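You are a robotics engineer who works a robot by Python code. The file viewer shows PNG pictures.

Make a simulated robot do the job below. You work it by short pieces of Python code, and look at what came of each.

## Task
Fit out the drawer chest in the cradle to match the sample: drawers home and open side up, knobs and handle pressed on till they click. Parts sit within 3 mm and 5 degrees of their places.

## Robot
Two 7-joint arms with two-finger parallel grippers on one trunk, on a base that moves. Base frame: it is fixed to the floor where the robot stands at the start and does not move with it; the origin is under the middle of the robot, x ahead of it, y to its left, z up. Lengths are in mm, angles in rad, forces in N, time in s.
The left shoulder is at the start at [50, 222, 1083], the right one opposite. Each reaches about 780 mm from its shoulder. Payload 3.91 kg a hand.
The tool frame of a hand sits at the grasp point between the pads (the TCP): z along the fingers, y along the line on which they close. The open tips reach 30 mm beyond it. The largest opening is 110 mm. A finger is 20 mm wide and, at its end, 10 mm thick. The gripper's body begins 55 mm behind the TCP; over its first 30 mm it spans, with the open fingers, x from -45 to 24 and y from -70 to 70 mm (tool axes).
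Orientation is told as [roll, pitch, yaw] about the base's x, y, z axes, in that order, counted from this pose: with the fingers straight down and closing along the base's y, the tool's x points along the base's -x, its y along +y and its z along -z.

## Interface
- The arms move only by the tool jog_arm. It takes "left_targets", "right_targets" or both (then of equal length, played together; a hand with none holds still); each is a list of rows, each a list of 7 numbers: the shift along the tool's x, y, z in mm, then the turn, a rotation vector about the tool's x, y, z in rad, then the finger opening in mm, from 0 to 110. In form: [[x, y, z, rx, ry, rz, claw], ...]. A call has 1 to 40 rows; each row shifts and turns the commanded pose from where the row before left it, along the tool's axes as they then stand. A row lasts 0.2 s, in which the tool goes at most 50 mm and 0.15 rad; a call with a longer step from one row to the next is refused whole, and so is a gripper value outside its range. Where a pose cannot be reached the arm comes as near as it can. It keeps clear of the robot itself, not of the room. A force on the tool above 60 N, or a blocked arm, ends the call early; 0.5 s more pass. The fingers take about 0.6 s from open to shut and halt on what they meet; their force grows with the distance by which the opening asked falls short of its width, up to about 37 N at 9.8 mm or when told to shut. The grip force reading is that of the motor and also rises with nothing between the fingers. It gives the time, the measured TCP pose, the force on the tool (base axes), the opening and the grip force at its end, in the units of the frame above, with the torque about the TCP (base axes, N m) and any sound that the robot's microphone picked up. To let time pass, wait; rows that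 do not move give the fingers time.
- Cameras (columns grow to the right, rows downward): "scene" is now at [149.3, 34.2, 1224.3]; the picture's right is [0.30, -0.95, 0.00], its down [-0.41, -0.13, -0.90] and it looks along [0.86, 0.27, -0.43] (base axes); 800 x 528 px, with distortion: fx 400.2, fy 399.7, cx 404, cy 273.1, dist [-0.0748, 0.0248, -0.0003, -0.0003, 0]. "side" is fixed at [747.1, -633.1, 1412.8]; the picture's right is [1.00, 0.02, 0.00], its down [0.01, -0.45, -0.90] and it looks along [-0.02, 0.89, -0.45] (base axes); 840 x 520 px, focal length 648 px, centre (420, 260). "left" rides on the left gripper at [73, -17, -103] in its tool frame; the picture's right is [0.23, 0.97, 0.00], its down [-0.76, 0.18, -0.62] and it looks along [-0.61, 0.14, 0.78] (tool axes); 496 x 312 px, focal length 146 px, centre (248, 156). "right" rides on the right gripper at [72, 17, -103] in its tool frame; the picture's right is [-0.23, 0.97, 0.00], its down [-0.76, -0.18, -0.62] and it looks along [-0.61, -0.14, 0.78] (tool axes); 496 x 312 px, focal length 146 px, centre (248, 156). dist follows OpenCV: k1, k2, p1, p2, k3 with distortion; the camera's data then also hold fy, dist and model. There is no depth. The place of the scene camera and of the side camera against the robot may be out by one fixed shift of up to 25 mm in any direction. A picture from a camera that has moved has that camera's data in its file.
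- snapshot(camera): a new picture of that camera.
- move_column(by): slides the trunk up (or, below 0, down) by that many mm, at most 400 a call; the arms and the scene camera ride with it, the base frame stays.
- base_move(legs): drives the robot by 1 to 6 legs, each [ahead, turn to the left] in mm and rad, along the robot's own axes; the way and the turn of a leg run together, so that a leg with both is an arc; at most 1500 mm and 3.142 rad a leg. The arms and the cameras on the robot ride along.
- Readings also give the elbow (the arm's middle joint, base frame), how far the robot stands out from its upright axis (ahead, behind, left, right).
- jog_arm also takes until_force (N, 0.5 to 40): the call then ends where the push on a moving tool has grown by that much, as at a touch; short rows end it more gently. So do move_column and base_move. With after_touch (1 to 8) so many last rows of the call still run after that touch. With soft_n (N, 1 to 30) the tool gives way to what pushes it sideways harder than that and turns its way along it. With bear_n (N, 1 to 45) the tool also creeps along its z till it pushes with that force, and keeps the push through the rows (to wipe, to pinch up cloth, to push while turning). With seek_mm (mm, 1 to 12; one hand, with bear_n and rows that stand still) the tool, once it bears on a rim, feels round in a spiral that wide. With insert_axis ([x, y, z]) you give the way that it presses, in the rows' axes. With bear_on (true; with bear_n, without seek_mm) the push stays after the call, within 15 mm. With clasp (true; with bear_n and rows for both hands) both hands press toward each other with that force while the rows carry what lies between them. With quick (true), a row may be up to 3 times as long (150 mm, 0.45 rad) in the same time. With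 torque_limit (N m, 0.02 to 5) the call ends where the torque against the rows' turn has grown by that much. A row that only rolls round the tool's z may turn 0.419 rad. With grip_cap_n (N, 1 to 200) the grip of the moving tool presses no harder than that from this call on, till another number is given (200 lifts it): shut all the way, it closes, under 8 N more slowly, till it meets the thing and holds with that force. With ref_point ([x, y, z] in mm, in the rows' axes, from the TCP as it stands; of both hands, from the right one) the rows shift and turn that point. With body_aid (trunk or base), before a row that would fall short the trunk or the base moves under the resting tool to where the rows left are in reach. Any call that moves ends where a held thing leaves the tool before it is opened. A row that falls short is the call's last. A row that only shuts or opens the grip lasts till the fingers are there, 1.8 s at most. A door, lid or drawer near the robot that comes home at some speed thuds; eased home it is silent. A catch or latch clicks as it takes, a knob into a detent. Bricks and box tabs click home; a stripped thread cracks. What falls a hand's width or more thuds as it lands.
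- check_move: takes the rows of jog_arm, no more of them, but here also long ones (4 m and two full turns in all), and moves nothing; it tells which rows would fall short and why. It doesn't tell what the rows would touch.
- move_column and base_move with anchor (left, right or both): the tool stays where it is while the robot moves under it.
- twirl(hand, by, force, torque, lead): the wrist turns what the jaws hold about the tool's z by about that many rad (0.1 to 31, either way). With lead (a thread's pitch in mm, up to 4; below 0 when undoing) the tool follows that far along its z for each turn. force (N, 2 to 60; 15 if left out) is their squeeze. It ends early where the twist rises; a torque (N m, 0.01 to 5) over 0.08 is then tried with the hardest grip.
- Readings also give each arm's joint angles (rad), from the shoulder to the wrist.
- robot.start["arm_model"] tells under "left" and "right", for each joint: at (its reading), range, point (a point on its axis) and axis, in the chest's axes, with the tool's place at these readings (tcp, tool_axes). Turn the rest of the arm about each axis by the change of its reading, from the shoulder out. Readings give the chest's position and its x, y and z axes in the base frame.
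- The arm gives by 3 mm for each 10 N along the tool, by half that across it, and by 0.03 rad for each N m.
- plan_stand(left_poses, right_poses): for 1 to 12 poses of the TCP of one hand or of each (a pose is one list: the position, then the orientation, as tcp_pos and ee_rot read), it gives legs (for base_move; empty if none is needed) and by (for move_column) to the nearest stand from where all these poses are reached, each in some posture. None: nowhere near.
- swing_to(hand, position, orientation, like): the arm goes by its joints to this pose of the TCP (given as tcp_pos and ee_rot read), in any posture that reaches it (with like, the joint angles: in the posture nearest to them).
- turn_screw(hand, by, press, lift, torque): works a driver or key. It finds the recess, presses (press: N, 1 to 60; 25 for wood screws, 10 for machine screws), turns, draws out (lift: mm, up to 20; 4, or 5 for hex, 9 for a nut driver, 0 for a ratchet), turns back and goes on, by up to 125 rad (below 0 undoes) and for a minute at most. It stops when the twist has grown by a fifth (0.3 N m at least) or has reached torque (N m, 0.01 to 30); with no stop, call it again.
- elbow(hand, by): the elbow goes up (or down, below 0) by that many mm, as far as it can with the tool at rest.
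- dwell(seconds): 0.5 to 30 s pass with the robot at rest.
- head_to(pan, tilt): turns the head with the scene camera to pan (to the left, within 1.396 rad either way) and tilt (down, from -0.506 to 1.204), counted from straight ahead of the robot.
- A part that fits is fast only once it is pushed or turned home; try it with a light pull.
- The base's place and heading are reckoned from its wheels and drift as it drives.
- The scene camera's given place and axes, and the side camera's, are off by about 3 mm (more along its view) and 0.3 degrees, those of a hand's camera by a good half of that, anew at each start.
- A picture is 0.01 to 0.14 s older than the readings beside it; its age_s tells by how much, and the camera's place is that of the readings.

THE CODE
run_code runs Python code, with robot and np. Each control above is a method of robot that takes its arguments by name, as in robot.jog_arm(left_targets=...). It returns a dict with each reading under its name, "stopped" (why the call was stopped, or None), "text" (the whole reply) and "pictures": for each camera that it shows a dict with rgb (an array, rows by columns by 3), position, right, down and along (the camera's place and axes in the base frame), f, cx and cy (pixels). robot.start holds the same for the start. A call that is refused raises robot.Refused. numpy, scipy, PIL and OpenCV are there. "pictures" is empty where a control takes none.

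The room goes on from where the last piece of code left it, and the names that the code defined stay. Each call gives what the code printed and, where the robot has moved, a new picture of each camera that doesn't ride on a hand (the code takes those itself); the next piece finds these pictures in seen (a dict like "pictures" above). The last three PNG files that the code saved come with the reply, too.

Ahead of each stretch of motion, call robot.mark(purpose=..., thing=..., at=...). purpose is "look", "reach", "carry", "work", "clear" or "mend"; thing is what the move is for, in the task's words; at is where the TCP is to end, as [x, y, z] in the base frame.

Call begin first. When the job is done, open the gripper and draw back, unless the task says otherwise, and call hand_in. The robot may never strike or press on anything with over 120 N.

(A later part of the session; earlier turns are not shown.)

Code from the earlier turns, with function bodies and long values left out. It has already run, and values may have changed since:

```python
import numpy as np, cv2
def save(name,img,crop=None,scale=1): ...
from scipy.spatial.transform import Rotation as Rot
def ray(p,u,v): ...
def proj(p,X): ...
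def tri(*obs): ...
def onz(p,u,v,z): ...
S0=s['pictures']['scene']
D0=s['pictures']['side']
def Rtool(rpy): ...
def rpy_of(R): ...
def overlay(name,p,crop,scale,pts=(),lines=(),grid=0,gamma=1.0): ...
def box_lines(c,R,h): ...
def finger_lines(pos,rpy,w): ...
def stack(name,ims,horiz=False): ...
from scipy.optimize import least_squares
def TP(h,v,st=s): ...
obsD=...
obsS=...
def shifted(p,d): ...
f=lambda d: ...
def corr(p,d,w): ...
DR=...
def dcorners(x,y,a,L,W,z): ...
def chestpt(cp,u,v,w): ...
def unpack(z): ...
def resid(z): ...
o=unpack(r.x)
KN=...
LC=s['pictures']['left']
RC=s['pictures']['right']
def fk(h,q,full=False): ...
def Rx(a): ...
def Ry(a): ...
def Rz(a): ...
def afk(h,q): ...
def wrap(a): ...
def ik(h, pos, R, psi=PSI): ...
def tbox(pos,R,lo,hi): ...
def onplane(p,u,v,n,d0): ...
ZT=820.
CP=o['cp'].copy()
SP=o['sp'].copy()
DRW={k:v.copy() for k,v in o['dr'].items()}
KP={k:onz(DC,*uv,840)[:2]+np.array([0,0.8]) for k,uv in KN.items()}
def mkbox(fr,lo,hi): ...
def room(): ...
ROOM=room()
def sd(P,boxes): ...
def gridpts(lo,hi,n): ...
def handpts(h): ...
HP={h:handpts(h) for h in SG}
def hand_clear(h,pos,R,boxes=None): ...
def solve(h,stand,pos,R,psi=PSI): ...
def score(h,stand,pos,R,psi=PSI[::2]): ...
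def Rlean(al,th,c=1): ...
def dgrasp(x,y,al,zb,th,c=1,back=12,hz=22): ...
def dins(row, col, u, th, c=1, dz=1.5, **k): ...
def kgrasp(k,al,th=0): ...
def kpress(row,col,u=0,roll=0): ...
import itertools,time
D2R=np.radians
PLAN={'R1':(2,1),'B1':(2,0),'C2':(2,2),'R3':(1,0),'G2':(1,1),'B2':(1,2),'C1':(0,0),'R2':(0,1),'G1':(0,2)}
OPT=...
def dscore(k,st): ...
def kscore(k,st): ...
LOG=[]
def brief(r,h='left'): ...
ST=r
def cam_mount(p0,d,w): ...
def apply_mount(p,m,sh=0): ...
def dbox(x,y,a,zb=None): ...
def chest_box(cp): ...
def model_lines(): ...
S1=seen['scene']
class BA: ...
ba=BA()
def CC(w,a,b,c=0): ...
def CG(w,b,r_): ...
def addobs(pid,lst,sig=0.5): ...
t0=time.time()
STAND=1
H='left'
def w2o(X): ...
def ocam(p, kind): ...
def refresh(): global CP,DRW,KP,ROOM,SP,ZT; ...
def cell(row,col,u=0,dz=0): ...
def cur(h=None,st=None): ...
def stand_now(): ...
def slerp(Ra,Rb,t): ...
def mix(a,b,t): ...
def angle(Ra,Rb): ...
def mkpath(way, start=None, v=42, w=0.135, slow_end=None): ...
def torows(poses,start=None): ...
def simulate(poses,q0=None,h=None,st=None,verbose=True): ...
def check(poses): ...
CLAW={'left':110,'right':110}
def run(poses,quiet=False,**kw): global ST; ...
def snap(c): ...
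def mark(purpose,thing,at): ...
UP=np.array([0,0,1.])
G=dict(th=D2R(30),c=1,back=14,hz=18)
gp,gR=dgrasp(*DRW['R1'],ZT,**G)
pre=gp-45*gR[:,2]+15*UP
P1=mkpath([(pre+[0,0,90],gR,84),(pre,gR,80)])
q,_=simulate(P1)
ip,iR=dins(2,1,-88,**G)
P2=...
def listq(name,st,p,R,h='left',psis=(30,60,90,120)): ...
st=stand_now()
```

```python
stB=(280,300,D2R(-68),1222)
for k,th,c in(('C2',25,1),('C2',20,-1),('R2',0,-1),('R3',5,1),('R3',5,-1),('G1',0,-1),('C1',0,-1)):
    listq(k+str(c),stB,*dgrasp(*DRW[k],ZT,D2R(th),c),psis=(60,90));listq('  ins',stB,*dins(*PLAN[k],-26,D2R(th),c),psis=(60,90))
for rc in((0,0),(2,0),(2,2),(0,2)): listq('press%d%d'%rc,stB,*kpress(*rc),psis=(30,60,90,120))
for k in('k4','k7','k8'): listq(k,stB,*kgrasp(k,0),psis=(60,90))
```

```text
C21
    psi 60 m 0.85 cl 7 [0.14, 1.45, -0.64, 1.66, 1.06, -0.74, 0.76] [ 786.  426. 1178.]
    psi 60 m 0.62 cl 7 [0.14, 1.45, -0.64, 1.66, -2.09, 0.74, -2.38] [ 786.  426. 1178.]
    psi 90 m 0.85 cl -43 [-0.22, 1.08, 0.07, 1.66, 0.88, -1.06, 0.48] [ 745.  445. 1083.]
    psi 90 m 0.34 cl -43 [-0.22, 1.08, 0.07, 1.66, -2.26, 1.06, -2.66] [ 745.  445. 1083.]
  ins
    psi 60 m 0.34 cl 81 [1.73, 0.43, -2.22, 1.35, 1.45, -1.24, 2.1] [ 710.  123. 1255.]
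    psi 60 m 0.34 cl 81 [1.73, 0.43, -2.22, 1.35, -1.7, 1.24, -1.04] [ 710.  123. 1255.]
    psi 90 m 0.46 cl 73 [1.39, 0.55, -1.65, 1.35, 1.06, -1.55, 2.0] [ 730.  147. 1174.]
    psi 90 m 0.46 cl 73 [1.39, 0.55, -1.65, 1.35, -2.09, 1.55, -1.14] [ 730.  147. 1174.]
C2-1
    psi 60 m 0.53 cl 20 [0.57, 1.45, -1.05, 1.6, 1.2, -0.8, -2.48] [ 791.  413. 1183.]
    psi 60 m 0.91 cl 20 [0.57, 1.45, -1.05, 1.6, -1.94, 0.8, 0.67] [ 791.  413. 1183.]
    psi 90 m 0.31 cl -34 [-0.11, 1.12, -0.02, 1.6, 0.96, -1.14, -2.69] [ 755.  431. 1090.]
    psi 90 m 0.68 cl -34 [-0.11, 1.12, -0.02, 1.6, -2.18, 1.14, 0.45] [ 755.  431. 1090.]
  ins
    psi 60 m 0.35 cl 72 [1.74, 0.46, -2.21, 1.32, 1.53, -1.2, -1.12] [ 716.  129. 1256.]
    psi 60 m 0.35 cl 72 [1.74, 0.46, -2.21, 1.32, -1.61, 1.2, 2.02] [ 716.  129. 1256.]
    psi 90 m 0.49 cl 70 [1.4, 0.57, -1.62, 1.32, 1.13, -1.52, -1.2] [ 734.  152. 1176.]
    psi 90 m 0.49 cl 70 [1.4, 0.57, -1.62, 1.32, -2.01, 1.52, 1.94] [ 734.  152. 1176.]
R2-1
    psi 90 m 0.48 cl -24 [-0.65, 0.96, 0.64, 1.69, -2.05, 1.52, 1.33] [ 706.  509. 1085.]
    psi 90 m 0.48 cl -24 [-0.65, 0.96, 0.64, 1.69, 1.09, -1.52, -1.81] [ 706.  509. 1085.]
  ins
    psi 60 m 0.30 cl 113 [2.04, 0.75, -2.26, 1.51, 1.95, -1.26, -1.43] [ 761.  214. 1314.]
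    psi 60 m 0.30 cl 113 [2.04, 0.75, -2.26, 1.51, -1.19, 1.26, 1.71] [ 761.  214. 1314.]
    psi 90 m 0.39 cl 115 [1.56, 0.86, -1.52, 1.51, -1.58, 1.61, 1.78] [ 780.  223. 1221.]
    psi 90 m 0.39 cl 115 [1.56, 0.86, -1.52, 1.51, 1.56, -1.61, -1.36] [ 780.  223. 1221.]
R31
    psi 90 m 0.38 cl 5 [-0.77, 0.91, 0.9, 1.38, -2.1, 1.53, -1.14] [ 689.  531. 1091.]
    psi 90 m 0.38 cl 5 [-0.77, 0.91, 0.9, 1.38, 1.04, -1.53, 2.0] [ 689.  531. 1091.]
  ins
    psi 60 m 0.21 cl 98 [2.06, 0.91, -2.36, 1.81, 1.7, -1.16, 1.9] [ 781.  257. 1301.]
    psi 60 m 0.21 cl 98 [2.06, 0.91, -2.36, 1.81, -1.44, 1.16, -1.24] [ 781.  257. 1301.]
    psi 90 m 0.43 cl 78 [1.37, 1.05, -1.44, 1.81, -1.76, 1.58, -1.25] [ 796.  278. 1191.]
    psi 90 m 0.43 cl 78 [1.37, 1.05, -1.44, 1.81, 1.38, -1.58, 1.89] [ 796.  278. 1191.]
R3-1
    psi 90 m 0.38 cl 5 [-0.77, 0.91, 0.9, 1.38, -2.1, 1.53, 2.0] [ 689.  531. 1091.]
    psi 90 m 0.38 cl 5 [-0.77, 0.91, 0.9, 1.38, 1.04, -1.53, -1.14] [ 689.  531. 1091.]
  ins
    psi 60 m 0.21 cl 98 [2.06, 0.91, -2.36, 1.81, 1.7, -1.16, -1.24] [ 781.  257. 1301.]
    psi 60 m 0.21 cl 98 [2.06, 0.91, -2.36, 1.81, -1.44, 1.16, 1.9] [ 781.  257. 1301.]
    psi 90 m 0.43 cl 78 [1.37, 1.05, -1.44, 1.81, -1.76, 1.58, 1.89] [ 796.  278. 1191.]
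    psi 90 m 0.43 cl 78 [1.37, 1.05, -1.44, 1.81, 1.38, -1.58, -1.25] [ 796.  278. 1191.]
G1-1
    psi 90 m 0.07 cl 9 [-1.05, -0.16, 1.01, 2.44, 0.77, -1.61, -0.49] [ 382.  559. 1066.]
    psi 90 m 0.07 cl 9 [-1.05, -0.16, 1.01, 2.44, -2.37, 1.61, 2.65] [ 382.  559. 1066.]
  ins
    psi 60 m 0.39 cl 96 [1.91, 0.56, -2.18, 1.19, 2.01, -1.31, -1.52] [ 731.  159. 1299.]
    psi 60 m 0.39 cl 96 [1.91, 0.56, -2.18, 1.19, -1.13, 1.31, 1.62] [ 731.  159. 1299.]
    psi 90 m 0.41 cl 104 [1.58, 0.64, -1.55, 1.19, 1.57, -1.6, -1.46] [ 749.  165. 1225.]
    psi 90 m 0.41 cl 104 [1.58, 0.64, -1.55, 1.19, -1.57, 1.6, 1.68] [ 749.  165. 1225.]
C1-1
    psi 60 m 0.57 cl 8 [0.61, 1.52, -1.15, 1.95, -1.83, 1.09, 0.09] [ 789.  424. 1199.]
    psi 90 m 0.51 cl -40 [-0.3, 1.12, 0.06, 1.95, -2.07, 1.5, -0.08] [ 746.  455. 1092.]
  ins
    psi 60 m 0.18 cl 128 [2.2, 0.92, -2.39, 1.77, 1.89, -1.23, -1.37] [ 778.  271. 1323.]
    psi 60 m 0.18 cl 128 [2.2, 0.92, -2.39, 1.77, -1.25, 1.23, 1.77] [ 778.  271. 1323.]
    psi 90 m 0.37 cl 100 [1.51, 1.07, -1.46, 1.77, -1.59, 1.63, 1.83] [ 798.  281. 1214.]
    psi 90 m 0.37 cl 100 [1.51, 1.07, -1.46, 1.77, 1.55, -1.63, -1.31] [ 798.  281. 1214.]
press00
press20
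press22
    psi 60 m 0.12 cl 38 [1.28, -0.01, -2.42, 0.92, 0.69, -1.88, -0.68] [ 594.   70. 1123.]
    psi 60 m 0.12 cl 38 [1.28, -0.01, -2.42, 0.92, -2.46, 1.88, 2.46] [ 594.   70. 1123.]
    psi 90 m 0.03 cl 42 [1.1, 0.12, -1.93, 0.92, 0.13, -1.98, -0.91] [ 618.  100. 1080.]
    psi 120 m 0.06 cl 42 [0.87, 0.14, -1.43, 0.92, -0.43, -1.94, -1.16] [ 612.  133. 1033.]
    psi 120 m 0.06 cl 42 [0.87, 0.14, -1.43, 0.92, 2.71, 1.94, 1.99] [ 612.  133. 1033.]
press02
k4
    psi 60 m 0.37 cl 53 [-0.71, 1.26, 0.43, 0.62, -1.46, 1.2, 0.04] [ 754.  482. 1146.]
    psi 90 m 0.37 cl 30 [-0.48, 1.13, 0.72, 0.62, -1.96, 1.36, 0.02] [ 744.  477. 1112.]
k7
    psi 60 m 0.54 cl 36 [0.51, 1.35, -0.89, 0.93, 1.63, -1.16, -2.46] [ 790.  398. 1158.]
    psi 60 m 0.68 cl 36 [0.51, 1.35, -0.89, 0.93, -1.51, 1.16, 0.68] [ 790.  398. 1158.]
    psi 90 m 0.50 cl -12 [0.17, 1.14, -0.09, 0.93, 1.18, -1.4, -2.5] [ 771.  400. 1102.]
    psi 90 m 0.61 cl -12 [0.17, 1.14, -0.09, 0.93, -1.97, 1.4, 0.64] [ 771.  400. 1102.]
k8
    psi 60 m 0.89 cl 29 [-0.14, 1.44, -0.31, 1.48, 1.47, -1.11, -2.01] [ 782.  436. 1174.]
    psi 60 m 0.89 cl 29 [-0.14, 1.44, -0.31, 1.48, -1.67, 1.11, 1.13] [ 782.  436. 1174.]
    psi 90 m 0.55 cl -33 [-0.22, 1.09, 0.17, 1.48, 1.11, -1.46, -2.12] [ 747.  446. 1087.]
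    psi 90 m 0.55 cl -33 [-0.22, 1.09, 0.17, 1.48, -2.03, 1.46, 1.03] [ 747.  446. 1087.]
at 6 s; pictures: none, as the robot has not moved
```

```python
def kgrasp(k,al,th=0,c=1,hz=5):
    R=Rlean(al,th,c);return np.r_[KP[k],ZT+hz+10*np.sin(th)]-30*R[:,2],R
def kpress(row,col,u=0,roll=0,th=0,c=1,hz=5):
    # roll 0: hand leans up; +90 deg: to the right; -90: to the left
    Rg=Rlean(0,th,c);pg=np.array([0,0,hz+10*np.sin(th)])-30*Rg[:,2]
    M=Rz(CP[3])@Rx(roll)@Ry(-np.pi/2)
    return cell(row,col,u,21)+M@pg,M@Rg
print(kpress(2,1,0,0,0.5))
PS=D2R(np.arange(-20,131,15.))
def sc2(st,p,R,h='left'):
    Q,P,m,cl,_=solve(h,st,p,R,PS)
    return np.minimum(np.minimum(m/0.4,cl/40),1).max() if len(Q) else -1
AZ=D2R(np.arange(-180,180,30))
KG={(k,th):[kgrasp(k,a,D2R(th)) for a in AZ if hand_clear('left',*kgrasp(k,a,D2R(th)))>12] for k in KP for th in(0,15,30)}
DG={k:[(D2R(th),c) for th,c in OPT[k]] for k in('C2','R2','R3','C1','G1')}
t0=time.time();res=[]
for bx in(220,250,280,305):
  for by in(150,210,270,330,390):
    for hd in(-30,-45,-60,-75,-90):
        st=(bx,by,D2R(hd),1236)
        pr={th:max((min(sc2(st,*kpress(r_,c,-10,D2R(ro),D2R(th))) for r_,c in((0,0),(2,2),(2,0))),ro) for ro in(0,-45,-90)) for th in(0,15,30)}
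        if pr[30][0]<0.3 and pr[15][0]<0.3: continue
        kk={k:max((min(max([sc2(st,*g) for g in KG[k,th]]+[-1]),pr[th][0]),th) for th in(0,15,30)) for k in('k4','k5','k6','k7','k8','k9','k1')}
        dd={k:max(sc2(st,*dgrasp(*DRW[k],ZT,th,c)) for th,c in DG[k]) for k in DG}
        res.append((min([v[0] for k,v in kk.items() if k!='k1']+[dd[k] for k in('C2','R2','R3')]),bx,by,hd,{k:(round(float(v[0]),1),v[1]) for k,v in pr.items()},' '.join(f'{k}:{v[0]:.1f}/{v[1]}' for k,v in kk.items()),' '.join(f'{k}:{v:.1f}' for k,v in dd.items())))
res.sort(key=lambda r:-r[0]);print(time.time()-t0)
for r_ in res[:20]:print(round(r_[0],2),*r_[1:])
```

```text
(array([702.6, -58.9, 928.7]), array([[ 0.5, -0.1,  0.9],
       [-0. , -1. , -0. ],
       [ 0.9,  0. , -0.5]]))
6.685278415679932
0.76 250 390 -90 {0: (-1.0, 0), 15: (0.3, -90), 30: (0.9, -90)} k4:0.8/30 k5:0.9/30 k6:0.9/30 k7:0.9/30 k8:0.9/30 k9:0.9/30 k1:-0.6/30 C2:1.0 R2:0.9 R3:1.0 C1:0.7 G1:0.1
0.52 220 270 -75 {0: (-1.0, 0), 15: (0.8, -90), 30: (0.7, -90)} k4:0.5/30 k5:0.7/30 k6:0.8/15 k7:0.8/15 k8:0.8/15 k9:0.7/30 k1:0.2/30 C2:0.9 R2:0.9 R3:1.0 C1:0.7 G1:0.5
0.5 305 270 -45 {0: (-1.0, 0), 15: (0.2, -45), 30: (0.5, -45)} k4:0.5/30 k5:0.5/30 k6:0.5/30 k7:0.5/30 k8:0.5/30 k9:0.5/30 k1:0.5/30 C2:0.7 R2:0.8 R3:1.0 C1:0.5 G1:0.1
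0.49 305 330 -60 {0: (-1.0, 0), 15: (0.2, 0), 30: (0.5, 0)} k4:0.5/30 k5:0.5/30 k6:0.5/30 k7:0.5/30 k8:0.5/30 k9:0.5/30 k1:0.4/30 C2:0.8 R2:0.8 R3:1.0 C1:0.5 G1:-1.0
0.48 250 330 -90 {0: (-1.0, 0), 15: (0.5, -90), 30: (0.6, -90)} k4:0.5/15 k5:0.5/15 k6:0.6/30 k7:0.6/30 k8:0.6/30 k9:0.6/30 k1:-1.0/30 C2:1.0 R2:0.9 R3:0.9 C1:0.7 G1:-0.8
0.48 280 330 -60 {0: (-1.0, 0), 15: (0.3, 0), 30: (0.5, 0)} k4:0.5/30 k5:0.5/30 k6:0.5/30 k7:0.5/30 k8:0.5/30 k9:0.5/30 k1:0.5/30 C2:0.7 R2:0.8 R3:1.0 C1:0.5 G1:0.1
0.47 305 150 -30 {0: (-1.0, 0), 15: (0.1, 0), 30: (0.5, -45)} k4:0.5/30 k5:0.5/30 k6:0.5/30 k7:0.5/30 k8:0.5/30 k9:0.5/30 k1:0.5/30 C2:0.7 R2:0.6 R3:1.0 C1:0.5 G1:0.6
0.45 305 390 -75 {0: (-1.0, 0), 15: (0.2, 0), 30: (0.4, 0)} k4:0.4/30 k5:0.4/30 k6:0.4/30 k7:0.4/30 k8:0.4/30 k9:0.4/30 k1:0.1/30 C2:0.8 R2:0.9 R3:1.0 C1:0.5 G1:-1.0
0.45 280 210 -45 {0: (-1.0, 0), 15: (0.2, 0), 30: (0.4, 0)} k4:0.4/30 k5:0.4/30 k6:0.4/30 k7:0.4/30 k8:0.4/30 k9:0.4/30 k1:0.4/30 C2:0.6 R2:0.6 R3:1.0 C1:0.5 G1:0.5
0.44 305 210 -45 {0: (-1.0, 0), 15: (0.2, 0), 30: (0.4, 0)} k4:0.4/30 k5:0.4/30 k6:0.4/30 k7:0.4/30 k8:0.4/30 k9:0.4/30 k1:0.4/30 C2:0.7 R2:0.7 R3:1.0 C1:0.5 G1:0.3
0.44 280 390 -75 {0: (-1.0, 0), 15: (0.2, 0), 30: (0.4, 0)} k4:0.4/30 k5:0.4/30 k6:0.4/30 k7:0.4/30 k8:0.4/30 k9:0.4/30 k1:0.3/30 C2:0.7 R2:0.9 R3:1.0 C1:0.4 G1:0.1
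0.41 250 270 -75 {0: (-1.0, 0), 15: (-0.6, -90), 30: (0.4, -90)} k4:0.4/30 k5:0.4/30 k6:0.4/30 k7:0.4/30 k8:0.4/30 k9:0.4/30 k1:0.0/30 C2:1.0 R2:0.9 R3:1.0 C1:0.7 G1:0.3
0.39 305 270 -60 {0: (-1.0, 0), 15: (0.0, 0), 30: (0.4, 0)} k4:0.4/30 k5:0.4/30 k6:0.4/30 k7:0.4/30 k8:0.4/30 k9:0.4/30 k1:0.2/30 C2:0.7 R2:0.9 R3:1.0 C1:0.5 G1:0.2
0.38 250 270 -60 {0: (-1.0, 0), 15: (0.1, 0), 30: (0.4, -45)} k4:0.4/30 k5:0.4/30 k6:0.4/30 k7:0.4/30 k8:0.4/30 k9:0.4/30 k1:0.4/30 C2:0.5 R2:0.9 R3:1.0 C1:0.4 G1:0.5
0.36 280 270 -60 {0: (-1.0, 0), 15: (0.1, 0), 30: (0.4, 0)} k4:0.4/30 k5:0.4/30 k6:0.4/30 k7:0.4/30 k8:0.4/30 k9:0.4/30 k1:0.4/30 C2:0.7 R2:0.9 R3:1.0 C1:0.5 G1:0.3
0.36 280 330 -90 {0: (-1.0, 0), 15: (-0.9, -90), 30: (0.4, 0)} k4:0.4/30 k5:0.4/30 k6:0.4/30 k7:0.4/30 k8:0.4/30 k9:0.4/30 k1:-1.0/30 C2:1.0 R2:0.9 R3:1.0 C1:0.7 G1:-1.0
0.34 250 150 -60 {0: (-1.0, 0), 15: (-0.7, -90), 30: (0.3, -90)} k4:0.3/30 k5:0.3/30 k6:0.3/30 k7:0.3/30 k8:0.3/30 k9:0.3/30 k1:0.2/30 C2:0.9 R2:0.9 R3:1.0 C1:0.7 G1:0.6
0.32 250 210 -75 {0: (-1.0, 0), 15: (-0.2, -90), 30: (0.3, -90)} k4:0.3/30 k5:0.3/30 k6:0.3/30 k7:0.3/30 k8:0.3/30 k9:0.3/30 k1:0.1/30 C2:1.0 R2:0.9 R3:1.0 C1:0.7 G1:-0.3
0.31 220 330 -90 {0: (0.3, 0), 15: (0.9, -90), 30: (0.7, -90)} k4:0.3/30 k5:0.6/30 k6:0.7/15 k7:0.9/15 k8:0.9/15 k9:0.7/30 k1:-0.4/30 C2:1.0 R2:0.9 R3:0.6 C1:0.7 G1:-0.6
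0.31 220 210 -60 {0: (-1.0, 0), 15: (0.5, -90), 30: (0.7, -90)} k4:0.4/30 k5:0.3/30 k6:0.6/30 k7:0.7/30 k8:0.7/30 k9:0.7/30 k1:0.7/30 C2:0.4 R2:0.9 R3:1.0 C1:0.7 G1:0.6
at 6 s; pictures: none, as the robot has not moved
```

```python
def fkw(q,h=None,st=None):
    h=h or H;st=st or stand_now();B=Rz(st[2]);T=np.array([st[0],st[1],st[3]]);p,R,S,E,W=afk(h,q);return B@p+T,B@R,B@S+T,B@E+T,B@W+T
def swing_sim(q0,q1,st=None,n=25,show=False):
    q0=np.array(q0);q1=np.array(q1);F=[fkw(q0+(q1-q0)*t,st=st) for t in np.linspace(0,1,n)];a,b=F[0][0],F[-1][0]
    dev=[];cl=[];hc=[]
    for p,R,S,E,W in F:
        t=np.clip((p-a)@(b-a)/((b-a)@(b-a)),0,1);dev.append(np.linalg.norm(p-a-t*(b-a)))
        cl.append(sd(np.r_[np.linspace(S,E,8),np.linspace(E,W,8)],ROOM.values()).min()-52);hc.append(min(hand_clear(H,p,R),sd((p+30*R[:,2])[None],ROOM.values())[0]-15))
    if show:
        for f in F[::3]: print('    ',f[0].round(),np.round(f[1][:,2],2).tolist(),f[3].round())
    return 'dev %.0f sink %.0f arm %.0f hand %.0f'%(max(dev),min(a[2],b[2])-min(f[0][2] for f in F),min(cl),min(hc))
q0=ST['left_joint angles']
for c in(1,-1):
    gp,gR=dgrasp(*DRW['R1'],ZT,D2R(30),c,14,18);pre=gp-45*gR[:,2]+15*UP
    Q,P,m,cl,E=solve('left',stand_now(),pre,gR,D2R(np.array([80.])))
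    for q in Q: print(c,np.round(q,2).tolist(),swing_sim(q0,q,show=True))
```

```text
[ 559.   12. 1344.] [0.0, -0.0, -1.0] [ 436.  263. 1459.]
     [ 712.  123. 1345.] [0.54, -0.14, -0.83] [ 416.  341. 1413.]
     [ 809.  227. 1324.] [0.85, -0.1, -0.51] [ 412.  393. 1341.]
     [ 857.  225. 1274.] [0.95, -0.23, -0.2] [ 429.  409. 1262.]
     [ 843.   96. 1218.] [0.79, -0.61, 0.03] [ 466.  389. 1193.]
     [ 726.  -80. 1160.] [0.22, -0.97, 0.06] [ 514.  338. 1151.]
     [ 547. -168. 1067.] [-0.48, -0.83, -0.28] [ 559.  266. 1143.]
     [ 458. -121.  952.] [-0.59, -0.13, -0.8] [ 590.  185. 1169.]
     [541. -43. 918.] [0.18, 0.47, -0.87] [ 595.  106. 1220.]
1 [1.6, 0.38, -2.09, 1.9, -1.69, 1.61, 0.06] dev 372 sink 5 arm 72 hand 35
     [ 559.   12. 1344.] [0.0, -0.0, -1.0] [ 436.  263. 1459.]
     [ 612.  126. 1315.] [0.01, -0.12, -0.99] [ 416.  341. 1413.]
     [ 634.  201. 1237.] [-0.07, -0.24, -0.97] [ 412.  393. 1341.]
     [ 637.  206. 1136.] [-0.2, -0.32, -0.92] [ 429.  409. 1262.]
     [ 624.  151. 1046.] [-0.36, -0.32, -0.87] [ 466.  389. 1193.]
     [594.  68. 986.] [-0.47, -0.19, -0.86] [ 514.  338. 1151.]
     [555.  -3. 950.] [-0.44, 0.04, -0.9] [ 559.  266. 1143.]
     [529. -40. 927.] [-0.22, 0.29, -0.93] [ 590.  185. 1169.]
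     [541. -43. 918.] [0.18, 0.47, -0.87] [ 595.  106. 1220.]
-1 [1.6, 0.38, -2.09, 1.9, 1.45, -1.61, 0.06] dev 237 sink 0 arm 72 hand 56
at 6 s; pictures: none, as the robot has not moved
```

```python
def bestq(st,p,R,sgn=-1,h='left',psis=D2R(np.arange(-30,140,5.))):
    Q,P,m,cl,E=solve(h,st,p,R,psis)
    if len(Q)==0:return None
    sc=np.minimum(m/0.5,cl/50)+0.02*np.minimum(cl/50,2)+0.02*m-100*(Q[:,5]*sgn<0)
    i=sc.argmax();return sc[i],Q[i],np.degrees(P[i]),m[i],cl[i],E[i]
def pb(n,b): print(n,None if b is None else 'sc %.2f psi %d m %.2f cl %d %s %s'%(b[0],round(b[2]),b[3],b[4],np.round(b[1],2).tolist(),b[5].round()))
stB=(240,360,D2R(-87),1236)
for sg in(-1,1):
    print('branch',sg)
    for rc in((0,0),(2,0),(2,2),(0,2)):
        b=max(((bestq(stB,*kpress(*rc,-10,D2R(ro),D2R(30),-1),sg),ro) for ro in(0,-30,-60,-90,-120)),key=lambda x:x[0][0] if x[0] else -999);pb('press%s roll %d'%(rc,b[1]),b[0])
    for k in KP:
        L=[(bestq(stB,*kgrasp(k,a,D2R(30),-1),sg),a) for a in AZ if hand_clear('left',*kgrasp(k,a,D2R(30),-1))>12]
        b=max(L,key=lambda x:x[0][0] if x[0] else -999);pb('%s az %d'%(k,round(np.degrees(b[1]))),b[0])
    for k,th,c in(('C1',0,-1),('C2',25,-1),('C2',25,1),('R2',0,-1),('R3',5,-1)):
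        pb(k+' %d'%c,bestq(stB,*dgrasp(*DRW[k],ZT,D2R(th),c),sg));pb('  ins',bestq(stB,*dins(*PLAN[k],-26,D2R(th),c),sg))
```

```text
branch -1
press(0, 0) roll -120 sc 0.87 psi 125 m 0.42 cl 45 [-0.29, 0.54, -0.18, 1.95, -1.39, -1.36, -2.58] [611. 385. 984.]
press(2, 0) roll -60 sc 0.99 psi 135 m 0.47 cl 77 [-0.31, 0.42, -0.07, 2.0, -0.91, -1.26, 2.53] [580. 393. 971.]
press(2, 2) roll -30 sc 0.81 psi 135 m 0.39 cl 39 [0.36, 0.53, -0.46, 1.56, -0.5, -1.61, 2.07] [612. 220. 998.]
press(0, 2) roll -120 sc 0.84 psi 135 m 0.41 cl 42 [0.19, 0.5, -0.4, 1.56, -1.3, -1.36, -2.6] [604. 262. 979.]
k1 az -30 sc -0.12 psi 80 m 0.04 cl -5 [-1.11, -0.24, 0.95, 2.23, 0.8, -1.88, 0.1] [ 397.  576. 1096.]
k2 az -120 sc 0.81 psi 45 m 0.39 cl 46 [1.35, 1.45, -2.17, 2.03, 1.19, -1.39, 0.15] [ 760.  288. 1213.]
Traceback (most recent call last):
  File "code26", line 15, in <module>
    b=max(L,key=lambda x:x[0][0] if x[0] else -999);pb('%s az %d'%(k,round(np.degrees(b[1]))),b[0])
ValueError: max() iterable argument is empty
at 6 s; pictures: none, as the robot has not moved
```

```python
for sg in(-1,1):
    print('branch',sg)
    for rc in((0,0),(2,0),(2,2),(0,2)):
      for ro in(-30,-60,-90):
        pb('press%s roll %d'%(rc,ro),bestq(stB,*kpress(*rc,-10,D2R(ro),D2R(30),-1),sg,psis=D2R(np.arange(-30,101,5.))))
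    for k in KP:
        th=D2R(40 if k=='k3' else 30)
        L=[(bestq(stB,*kgrasp(k,a,th,-1),sg),a) for a in AZ if hand_clear('left',*kgrasp(k,a,th,-1))>12]
        if L: b=max(L,key=lambda x:x[0][0] if x[0] else -999);pb('%s az %d'%(k,round(np.degrees(b[1]))),b[0])
    for k,th,c in(('C1',0,-1),('C2',25,-1),('C2',25,1),('R2',0,-1),('R3',5,-1)):
        pb(k+' %d'%c,bestq(stB,*dgrasp(*DRW[k],ZT,D2R(th),c),sg));pb('  ins',bestq(stB,*dins(*PLAN[k],-26,D2R(th),c),sg))
```

```text
branch -1
press(0, 0) roll -30 sc 0.27 psi 30 m 0.11 cl 112 [-0.95, 2.43, 0.17, 2.23, 0.78, -1.57, -2.89] [ 666.  136. 1353.]
press(0, 0) roll -60 sc 0.21 psi 60 m 0.09 cl 102 [1.58, 1.24, -2.32, 2.27, 0.03, -1.92, -2.88] [ 747.  227. 1223.]
press(0, 0) roll -90 sc 0.21 psi 75 m 0.10 cl 17 [0.35, 1.23, -1.14, 2.16, -0.6, -1.91, -2.74] [ 741.  289. 1130.]
press(2, 0) roll -30 sc 0.32 psi 75 m 0.15 cl 53 [0.86, 1.15, -1.58, 2.01, 0.11, -1.86, 2.86] [ 733.  229. 1144.]
press(2, 0) roll -60 sc 0.31 psi 60 m 0.15 cl 41 [0.93, 1.14, -1.87, 2.0, -0.16, -1.86, -2.83] [ 732.  225. 1147.]
press(2, 0) roll -90 sc 0.11 psi 55 m 0.05 cl 11 [0.7, 1.06, -1.74, 1.85, -0.49, -1.96, -2.38] [ 720.  233. 1109.]
press(2, 2) roll -30 sc 0.63 psi 85 m 0.29 cl 79 [1.01, 0.86, -1.54, 1.56, 0.19, -1.71, 2.68] [ 686.  155. 1126.]
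press(2, 2) roll -60 sc 0.58 psi 55 m 0.27 cl 91 [1.37, 0.79, -2.24, 1.61, 0.22, -1.66, -2.73] [ 676.  119. 1179.]
press(2, 2) roll -90 sc 0.61 psi 80 m 0.29 cl 38 [0.77, 0.83, -1.54, 1.47, -0.45, -1.71, -2.55] [ 678.  182. 1082.]
press(0, 2) roll -30 sc 0.52 psi 70 m 0.24 cl 127 [1.58, 0.92, -2.03, 1.75, 0.53, -1.75, 2.76] [ 700.  139. 1229.]
press(0, 2) roll -60 sc 0.40 psi 55 m 0.18 cl 124 [1.72, 0.87, -2.39, 1.85, 0.35, -1.7, -2.82] [ 693.  131. 1252.]
press(0, 2) roll -90 sc 0.48 psi 85 m 0.23 cl 57 [0.87, 0.99, -1.45, 1.78, -0.4, -1.78, -2.76] [ 710.  195. 1122.]
k1 az -30 sc -0.12 psi 80 m 0.04 cl -5 [-1.11, -0.24, 0.95, 2.23, 0.8, -1.88, 0.1] [ 397.  576. 1096.]
k2 az -120 sc 0.81 psi 45 m 0.39 cl 46 [1.35, 1.45, -2.17, 2.03, 1.19, -1.39, 0.15] [ 760.  288. 1213.]
k3 az 150 sc 1.33 psi 60 m 0.65 cl 67 [1.07, 1.21, -1.82, 1.87, 0.41, -1.26, -0.99] [ 741.  230. 1172.]
k4 az 150 sc 0.61 psi 105 m 0.31 cl 29 [-0.84, 0.65, 1.44, 0.76, 1.3, -0.99, 2.36] [ 652.  497. 1084.]
k5 az -120 sc 1.05 psi -10 m 0.57 cl 51 [0.35, 1.57, -1.79, 0.82, 2.15, -0.69, -1.4] [ 762.  335. 1216.]
k6 az -120 sc 1.00 psi 10 m 0.55 cl 48 [0.89, 1.56, -2.02, 0.91, 1.76, -0.88, -1.13] [ 762.  326. 1216.]
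k7 az 120 sc 1.03 psi -20 m 0.68 cl 49 [-0.36, 1.65, -1.24, 0.99, -2.19, -0.6, 1.28] [ 763.  330. 1237.]
k8 az 90 sc 0.64 psi -20 m 0.65 cl 30 [-0.37, 1.76, -1.22, 1.27, -2.21, -0.7, 0.78] [ 761.  317. 1267.]
k9 az 60 sc 0.72 psi 45 m 0.35 cl 35 [0.62, 1.31, -1.22, 0.7, 2.51, -0.99, 1.49] [ 750.  275. 1162.]
C1 -1 sc 0.60 psi -10 m 0.29 cl 29 [-0.7, 2.13, -0.66, 1.81, 2.57, -0.22, 2.51] [ 728.  228. 1339.]
  ins sc 1.42 psi 60 m 0.68 cl 143 [-0.47, 1.85, 0.24, 1.71, 1.79, -1.3, -1.47] [ 752.  280. 1305.]
C2 -1 sc 0.59 psi -10 m 0.36 cl 28 [-0.79, 1.98, -0.6, 1.48, -1.57, -0.1, 1.04] [ 746.  248. 1300.]
  ins sc 1.31 psi 70 m 0.63 cl 81 [1.49, 0.94, -1.85, 1.34, 1.18, -1.38, -1.16] [ 703.  144. 1214.]
C2 1 sc 0.59 psi -10 m 0.36 cl 28 [-0.79, 1.98, -0.6, 1.48, -1.57, -0.1, -2.11] [ 746.  248. 1300.]
  ins sc 1.31 psi 70 m 0.63 cl 81 [1.49, 0.94, -1.85, 1.34, 1.18, -1.38, 1.99] [ 703.  144. 1214.]
R2 -1 sc 0.74 psi 15 m 0.66 cl 35 [0.8, 1.91, -1.86, 1.47, 2.12, -0.63, -1.99] [ 748.  398. 1288.]
  ins sc 1.08 psi 75 m 0.51 cl 143 [1.78, 1.26, -1.86, 1.47, 1.64, -1.49, -1.48] [ 747.  227. 1253.]
R3 -1 sc 0.71 psi 55 m 0.35 cl 38 [1.81, 2.22, -2.2, 1.09, 1.55, -1.15, -1.2] [ 703.  494. 1185.]
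  ins sc 1.18 psi 75 m 0.57 cl 98 [1.4, 1.45, -1.56, 1.75, 1.44, -1.44, -1.36] [ 760.  284. 1227.]
branch 1
press(0, 0) roll -30 sc 0.41 psi 35 m 0.18 cl 119 [-0.97, 2.35, 0.22, 2.23, -2.4, 1.62, 0.2] [ 682.  146. 1341.]
press(0, 0) roll -60 sc 0.16 psi 20 m 0.06 cl 110 [-1.09, 2.47, 0.09, 2.27, -2.65, 1.75, 0.9] [ 659.  115. 1326.]
press(0, 0) roll -90 sc 0.21 psi 75 m 0.10 cl 17 [0.35, 1.23, -1.14, 2.16, 2.54, 1.91, 0.41] [ 741.  289. 1130.]
press(2, 0) roll -30 sc 0.30 psi 50 m 0.13 cl 110 [1.55, 0.98, -2.44, 2.01, -2.72, 1.76, 0.08] [ 714.  159. 1217.]
press(2, 0) roll -60 sc 0.05 psi 75 m 0.08 cl 2 [0.41, 1.14, -1.25, 2.0, 2.78, 1.8, 0.09] [ 729.  272. 1108.]
press(2, 0) roll -90 sc 0.11 psi 55 m 0.05 cl 11 [0.7, 1.06, -1.74, 1.85, 2.65, 1.96, 0.76] [ 720.  233. 1109.]
press(2, 2) roll -30 sc 0.62 psi 55 m 0.29 cl 109 [1.5, 0.74, -2.28, 1.56, -2.56, 1.57, -0.12] [ 665.  103. 1207.]
press(2, 2) roll -60 sc 0.18 psi 45 m 0.07 cl 97 [1.49, 0.7, -2.45, 1.61, -2.79, 1.62, 0.53] [ 659.   98. 1201.]
press(2, 2) roll -90 sc 0.49 psi 85 m 0.24 cl 24 [0.69, 0.82, -1.41, 1.47, 2.62, 1.69, 0.54] [ 677.  193. 1071.]
press(0, 2) roll -30 sc 0.63 psi 65 m 0.29 cl 125 [1.67, 0.89, -2.16, 1.75, -2.55, 1.72, -0.32] [ 695.  132. 1246.]
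press(0, 2) roll -60 sc 0.19 psi 50 m 0.07 cl 120 [1.79, 0.82, -2.49, 1.85, -2.73, 1.68, 0.39] [ 684.  122. 1266.]
press(0, 2) roll -90 sc 0.44 psi 95 m 0.25 cl 21 [0.64, 0.96, -1.15, 1.78, 2.61, 1.72, 0.25] [ 703.  216. 1091.]
k1 az 0 sc -0.21 psi 80 m 0.01 cl -10 [-1.14, -0.27, 1.07, 2.11, -2.05, 1.79, -2.73] [ 390.  579. 1106.]
k2 az -60 sc 0.61 psi 45 m 0.40 cl 29 [-0.67, 1.51, -0.05, 1.74, -1.44, 1.31, -2.61] [ 761.  334. 1208.]
k3 az -180 sc 1.03 psi 65 m 0.50 cl 67 [1.21, 1.0, -1.9, 1.64, -2.36, 1.48, 2.47] [ 712.  170. 1168.]
k4 az -120 sc 0.73 psi -30 m 0.35 cl 46 [2.3, 1.58, 2.21, 0.81, -0.51, 0.52, 1.43] [ 761.  344. 1214.]
k5 az -120 sc 1.05 psi -10 m 0.57 cl 51 [0.35, 1.57, -1.79, 0.82, -0.99, 0.69, 1.75] [ 762.  335. 1216.]
k6 az -120 sc 1.00 psi 10 m 0.55 cl 48 [0.89, 1.56, -2.02, 0.91, -1.38, 0.88, 2.01] [ 762.  326. 1216.]
k7 az 120 sc 1.03 psi -20 m 0.74 cl 49 [-0.36, 1.65, -1.24, 0.99, 0.96, 0.6, -1.87] [ 763.  330. 1237.]
k8 az 60 sc 1.07 psi -5 m 0.62 cl 51 [0.59, 1.6, -1.95, 0.89, 0.27, 1.01, -2.31] [ 762.  337. 1223.]
k9 az 60 sc 0.93 psi 25 m 0.45 cl 50 [1.07, 1.3, -1.98, 0.7, -0.23, 0.94, -1.78] [ 750.  255. 1182.]
C1 -1 sc 0.61 psi 20 m 0.71 cl 29 [0.06, 1.84, -1.03, 1.81, -1.43, 0.59, -0.06] [ 756.  330. 1300.]
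  ins sc 1.42 psi 60 m 0.68 cl 143 [-0.47, 1.85, 0.24, 1.71, -1.35, 1.3, 1.67] [ 752.  280. 1305.]
C2 -1 sc 0.59 psi -10 m 0.36 cl 28 [-0.79, 1.98, -0.6, 1.48, 1.57, 0.1, -2.11] [ 746.  248. 1300.]
  ins sc 1.31 psi 70 m 0.63 cl 81 [1.49, 0.94, -1.85, 1.34, -1.96, 1.38, 1.99] [ 703.  144. 1214.]
C2 1 sc 0.59 psi -10 m 0.36 cl 28 [-0.79, 1.98, -0.6, 1.48, 1.57, 0.1, 1.04] [ 746.  248. 1300.]
  ins sc 1.31 psi 70 m 0.63 cl 81 [1.49, 0.94, -1.85, 1.34, -1.96, 1.38, -1.16] [ 703.  144. 1214.]
R2 -1 sc 0.74 psi 0 m 0.68 cl 35 [0.26, 1.89, -1.54, 1.47, -0.64, 0.5, 0.93] [ 752.  355. 1307.]
  ins sc 1.08 psi 75 m 0.51 cl 143 [1.78, 1.26, -1.86, 1.47, -1.5, 1.49, 1.66] [ 747.  227. 1253.]
R3 -1 sc 1.43 psi -30 m 0.74 cl 69 [0.04, 1.75, -1.83, 1.09, 0.2, 0.66, 1.24] [ 760.  344. 1271.]
  ins sc 1.18 psi 75 m 0.57 cl 98 [1.4, 1.45, -1.56, 1.75, -1.7, 1.44, 1.78] [ 760.  284. 1227.]
at 6 s; pictures: none, as the robot has not moved
```

```python
G=dict(th=D2R(30),c=-1,back=14,hz=18)
gp,gR=dgrasp(*DRW['R1'],ZT,**G);pre=gp-45*gR[:,2]+15*UP
ip,iR=dins(2,1,-88,**G)
P2=mkpath([(gp,gR,80)],start=(pre,gR,80))+mkpath([(gp+70*UP,gR,0),(ip-25*Rz(CP[3])[:,0]+8*UP,iR,0),(ip,iR,0),(dins(2,1,-26,**G)[0],iR,0)],start=(gp,gR,0))
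p0,Rs0=cur()
for via,t in (((600,60,1130),0.4),((620,110,1130),0.4),((630,160,1130),0.3),((635,200,1130),0.3)):
    P1=mkpath([(np.array(via,float),slerp(Rs0,gR,t),95,200),(pre+[0,0,30],gR,82,80),(pre,gR,80)]);print(via,len(P1));check(P1)
Qt=solve('left',stand_now(),pre,gR,D2R(np.array([80.])))[0][0]
way=[(*fkw(np.array(q0)+(Qt-q0)*t)[:2],110-30*t,200) for t in np.linspace(0,1,9)[1:]]
P1=mkpath(way);print(len(P1));check(P1);check(P1+P2)
```

```text
(600, 60, 1130) 15
check: left hand would fall short: row 11, 12, 13, 14, 15 (row 11: joint 1, 2 at its end (1 is at the shoulder); short by 9.0 mm and 0.035 rad; another posture of the arm reaches the last pose; with body_aid the robot looks for a place from which the rows are in reach)
(620, 110, 1130) 15
check: left hand would fall short: row 12, 13, 14, 15 (row 12: joint 1, 2 at its end (1 is at the shoulder); short by 29.0 mm and 0.105 rad; another posture of the arm reaches the last pose; with body_aid the robot looks for a place from which the rows are in reach)
(630, 160, 1130) 16
check: left hand would fall short: row 13, 14, 15, 16 (row 13: joint 1, 2 at its end (1 is at the shoulder); short by 26.0 mm and 0.087 rad; another posture of the arm reaches the last pose; with body_aid the robot looks for a place from which the rows are in reach)
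(635, 200, 1130) 17
check: left hand would fall short: row 14, 15, 16, 17 (row 14: joint 1, 2 at its end (1 is at the shoulder); short by 26.0 mm and 0.087 rad; another posture of the arm reaches the last pose; with body_aid the robot looks for a place from which the rows are in reach)
26
check: left hand would fall short: row 19, 20, 21, 22, 23, 24, 25 (row 19: joint 1, 2 at its end (1 is at the shoulder); short by 14.0 mm and 0.105 rad; another posture of the arm reaches the last pose; with body_aid the robot looks for a place from which the rows are in reach)
check: left hand would fall short: row 17, 18, 19, 20, 21, 22, 23, 24, 25, 26, 27, 28, 29, 30, 31, 32, 33, 34, 35, 36, 37, 38, 39, 40 (row 17: joint 1, 2 at its end (1 is at the shoulder); short by 14.0 mm and 0.105 rad; another posture of the arm reaches the last pose; with body_aid the robot looks for a place from which the rows are in reach)
at 6 s; pictures: scene, side
```

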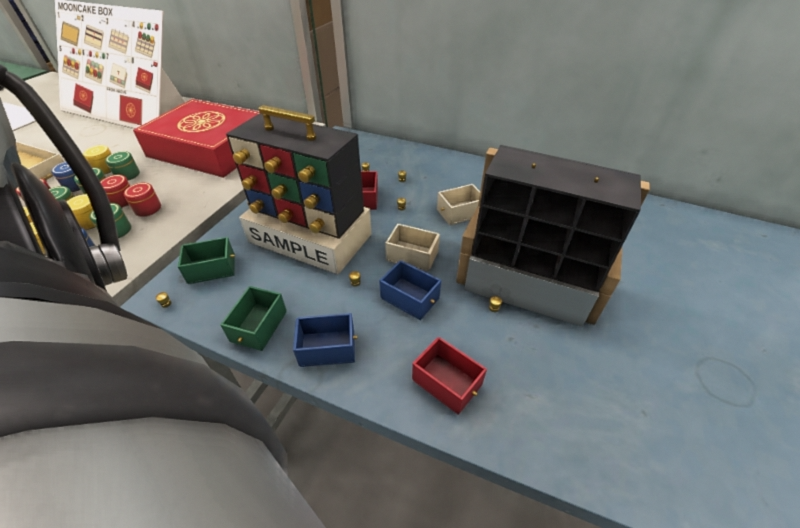

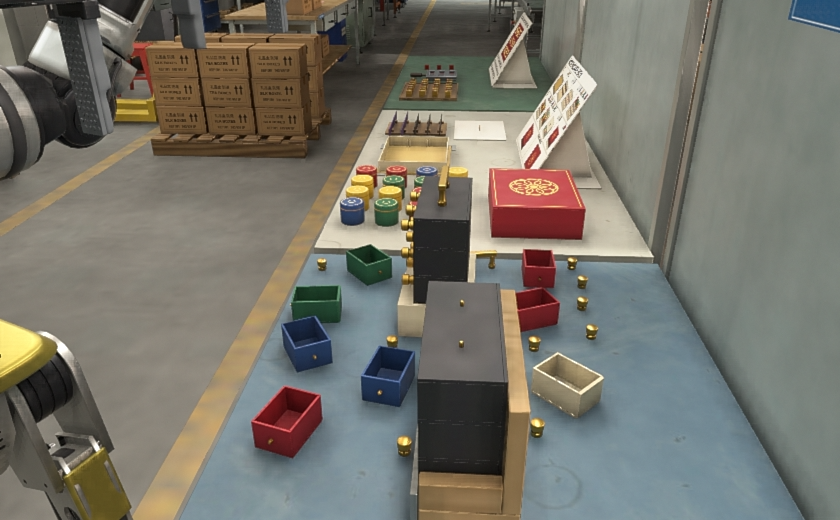

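```python
for k,th in(('B2',30),('B2',20),('G2',10),('B1',30)):
    gp,gR=dgrasp(*DRW[k],ZT,D2R(th),-1,14,18);pre=gp-45*gR[:,2]+20*UP
    Q,P,m,cl,E=solve('left',stand_now(),pre,gR,D2R(np.array([70.,80,90])))
    for q,ps,mm in zip(Q,P,m):
        if q[5]<0: print(k,th,round(np.degrees(ps)),'%.2f'%mm,np.round(q,2).tolist(),swing_sim(q0,q))
```

```text
B2 30 70 0.36 [1.56, 1.07, -2.03, 1.94, 1.51, -1.65, 0.22] dev 193 sink 0 arm 75 hand 34
B2 30 80 0.22 [1.27, 1.11, -1.67, 1.94, 1.41, -1.79, 0.21] dev 194 sink 0 arm 76 hand 31
B2 30 90 0.07 [0.95, 1.1, -1.29, 1.94, 1.3, -1.93, 0.17] dev 193 sink 0 arm 77 hand 28
B2 20 70 0.44 [1.61, 1.24, -2.04, 2.07, 1.44, -1.53, 0.19] dev 193 sink 0 arm 105 hand 41
B2 20 80 0.33 [1.14, 1.27, -1.5, 2.07, 1.35, -1.68, 0.16] dev 186 sink 0 arm 110 hand 37
B2 20 90 0.18 [0.7, 1.22, -0.99, 2.07, 1.26, -1.83, 0.12] dev 176 sink 0 arm 112 hand 34
G2 10 90 0.13 [-1.03, 0.64, 0.96, 2.33, 1.01, -1.53, -2.69] dev 109 sink 0 arm 145 hand 67
G2 10 70 0.18 [1.76, 2.33, -2.09, 2.33, 1.11, -1.25, -2.53] dev 240 sink 0 arm 185 hand 67
G2 10 80 0.15 [1.95, 2.41, -2.14, 2.33, 1.07, -1.39, -2.61] dev 261 sink 0 arm 185 hand 67
G2 10 90 0.06 [2.11, 2.5, -2.18, 2.33, 1.01, -1.53, -2.69] dev 284 sink 0 arm 185 hand 67
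B1 30 70 0.43 [1.61, 0.73, -2.08, 1.71, 1.33, -1.57, -0.36] dev 227 sink 6 arm 38 hand 16
B1 30 80 0.31 [1.45, 0.78, -1.85, 1.71, 1.21, -1.7, -0.4] dev 235 sink 3 arm 38 hand 7
B1 30 90 0.18 [1.26, 0.8, -1.61, 1.71, 1.09, -1.82, -0.46] dev 243 sink 1 arm 38 hand 8
at 6 s; pictures: none, as the robot has not moved
```

```python
def fingerpts(w): return np.array([[x,sg*(w/2+t),z] for x in(-10,10) for sg in(-1,1) for t,z in((0,30),(10,30),(15,0),(15,-50))],float)
def hand_clear(h,pos,R,boxes=None,w=None):
    P=HP[h] if w is None else np.r_[HP[h],fingerpts(w)]
    return sd(pos+P@R.T,boxes or ROOM.values()).min()
def swing_sim(q0,q1,st=None,n=25,show=False,w=80):
    q0=np.array(q0);q1=np.array(q1);F=[fkw(q0+(q1-q0)*t,st=st) for t in np.linspace(0,1,n)];a,b=F[0][0],F[-1][0]
    dev=[];cl=[];hc=[]
    for p,R,S,E,W in F:
        t=np.clip((p-a)@(b-a)/((b-a)@(b-a)),0,1);dev.append(np.linalg.norm(p-a-t*(b-a)))
        cl.append(sd(np.r_[np.linspace(S,E,8),np.linspace(E,W,8)],ROOM.values()).min()-52);hc.append(hand_clear(H,p,R,w=w))
    if show:
        for f in F[::3]: print('    ',f[0].round(),np.round(f[1][:,2],2).tolist(),f[3].round())
    return 'dev %.0f sink %.0f arm %.0f hand %.0f'%(max(dev),min(a[2],b[2])-min(f[0][2] for f in F),min(cl),min(hc))
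def swing(p,R,q):
    global ST
    r=robot.swing_to(hand=H,position=[float(x) for x in p],orientation=[float(x) for x in rpy_of(R)],like=[float(x) for x in q]);ST=r;LOG.append(r);brief(r,H)
    pp,RR=cur();print('   err',np.round(pp-p,1),'%.3f'%angle(R,RR));return r
G=dict(th=D2R(20),c=-1,back=13,hz=18)
gp,gR=dgrasp(*DRW['B2'],ZT,**G);pre=gp-50*gR[:,2]+25*UP
Q=solve('left',stand_now(),pre,gR,D2R(np.array([76.])))[0];q=Q[Q[:,5]<0][0];print(np.round(q,2).tolist(),swing_sim(q0,q,w=110,show=True))
mark('reach','blue drawer',pre)
r=swing(pre,gR,q)
L1=snap('left');L1c=ocam(L1,'left')
overlay('a.png',L1c,(100,20,400,200),4.4,lines=model_lines()+finger_lines(ST['left_tcp_pos'],ST['left_ee_rot'],ST['left_grip_width']),gamma=0.8)
```

```text
[ 559.   12. 1344.] [0.0, -0.0, -1.0] [ 436.  263. 1459.]
     [ 602.  108. 1324.] [0.05, -0.0, -1.0] [ 410.  319. 1437.]
     [ 622.  192. 1279.] [0.03, -0.01, -1.0] [ 393.  365. 1399.]
     [ 625.  246. 1211.] [-0.04, -0.03, -1.0] [ 387.  398. 1351.]
     [ 620.  262. 1133.] [-0.13, -0.05, -0.99] [ 395.  415. 1301.]
     [ 611.  246. 1061.] [-0.21, -0.03, -0.98] [ 415.  416. 1255.]
     [ 599.  211. 1003.] [-0.26, 0.05, -0.96] [ 445.  404. 1220.]
     [588. 173. 963.] [-0.25, 0.16, -0.96] [ 480.  380. 1202.]
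     [580. 147. 938.] [-0.15, 0.31, -0.94] [ 515.  348. 1201.]
[1.41, 1.26, -1.77, 2.08, 1.41, -1.63, 0.18] dev 189 sink 0 arm 114 hand 41
t 10.4 | tcp_pos [579.4, 145.8, 937.9] | ee_rot [-0.001, 0.347, -1.107] | force [-1.0, -0.2, 0.2] | ft_torque [0.02, 0.0, -0.01] | grip_width 110.0 | grasp_force 0.1 | joint angles [1.361, 1.265, -1.714, 2.073, 1.408, -1.644, 0.175] | elbow [514.3, 347.4, 1197.3]
   err [-0.1 -0.9 -0.2] 0.004
at 10 s; pictures: scene, side, a.png
```

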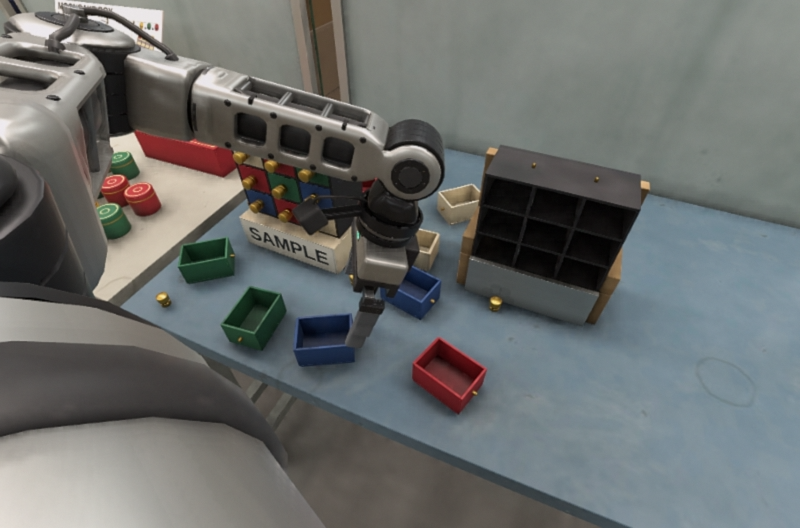

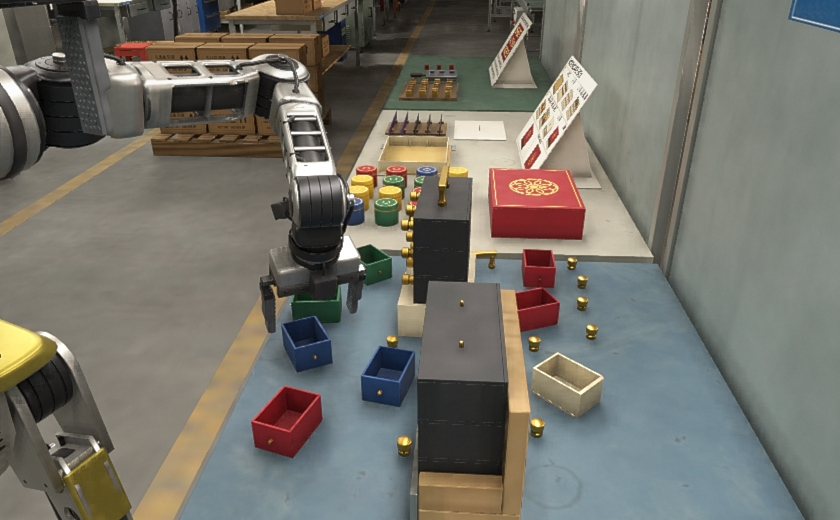

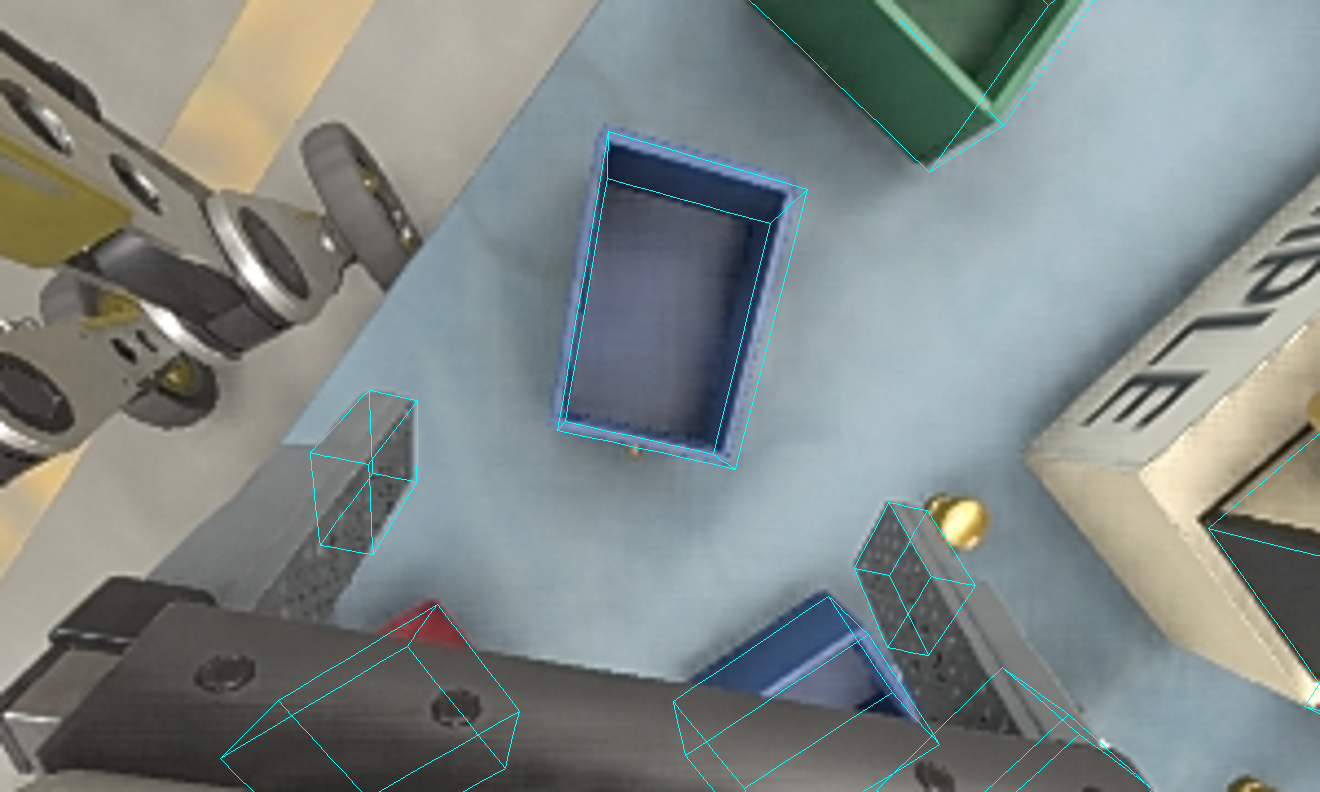

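```python
overlay('a.png',L1c,(160,20,340,190),7,grid=10,gamma=0.8)
overlay('b.png',L1c,(250,0,496,230),5,grid=10,gamma=0.8)
FL=finger_lines(ST['left_tcp_pos'],ST['left_ee_rot'],ST['left_grip_width'])
stack('c.png',[overlay(None,ocam(seen['side'],'side'),(250,240,390,350),6,lines=FL,grid=10,gamma=0.7),overlay(None,ocam(seen['scene'],'scene'),(270,160,410,360),6,lines=FL+tbox(*cur(),(55,-39,-128),(92,5,-92)),grid=10,gamma=0.6)],True)
S2=seen['scene'];D2=seen['side'];ST2=ST
```

```text
at 10 s; pictures: a.png, b.png, c.png
```

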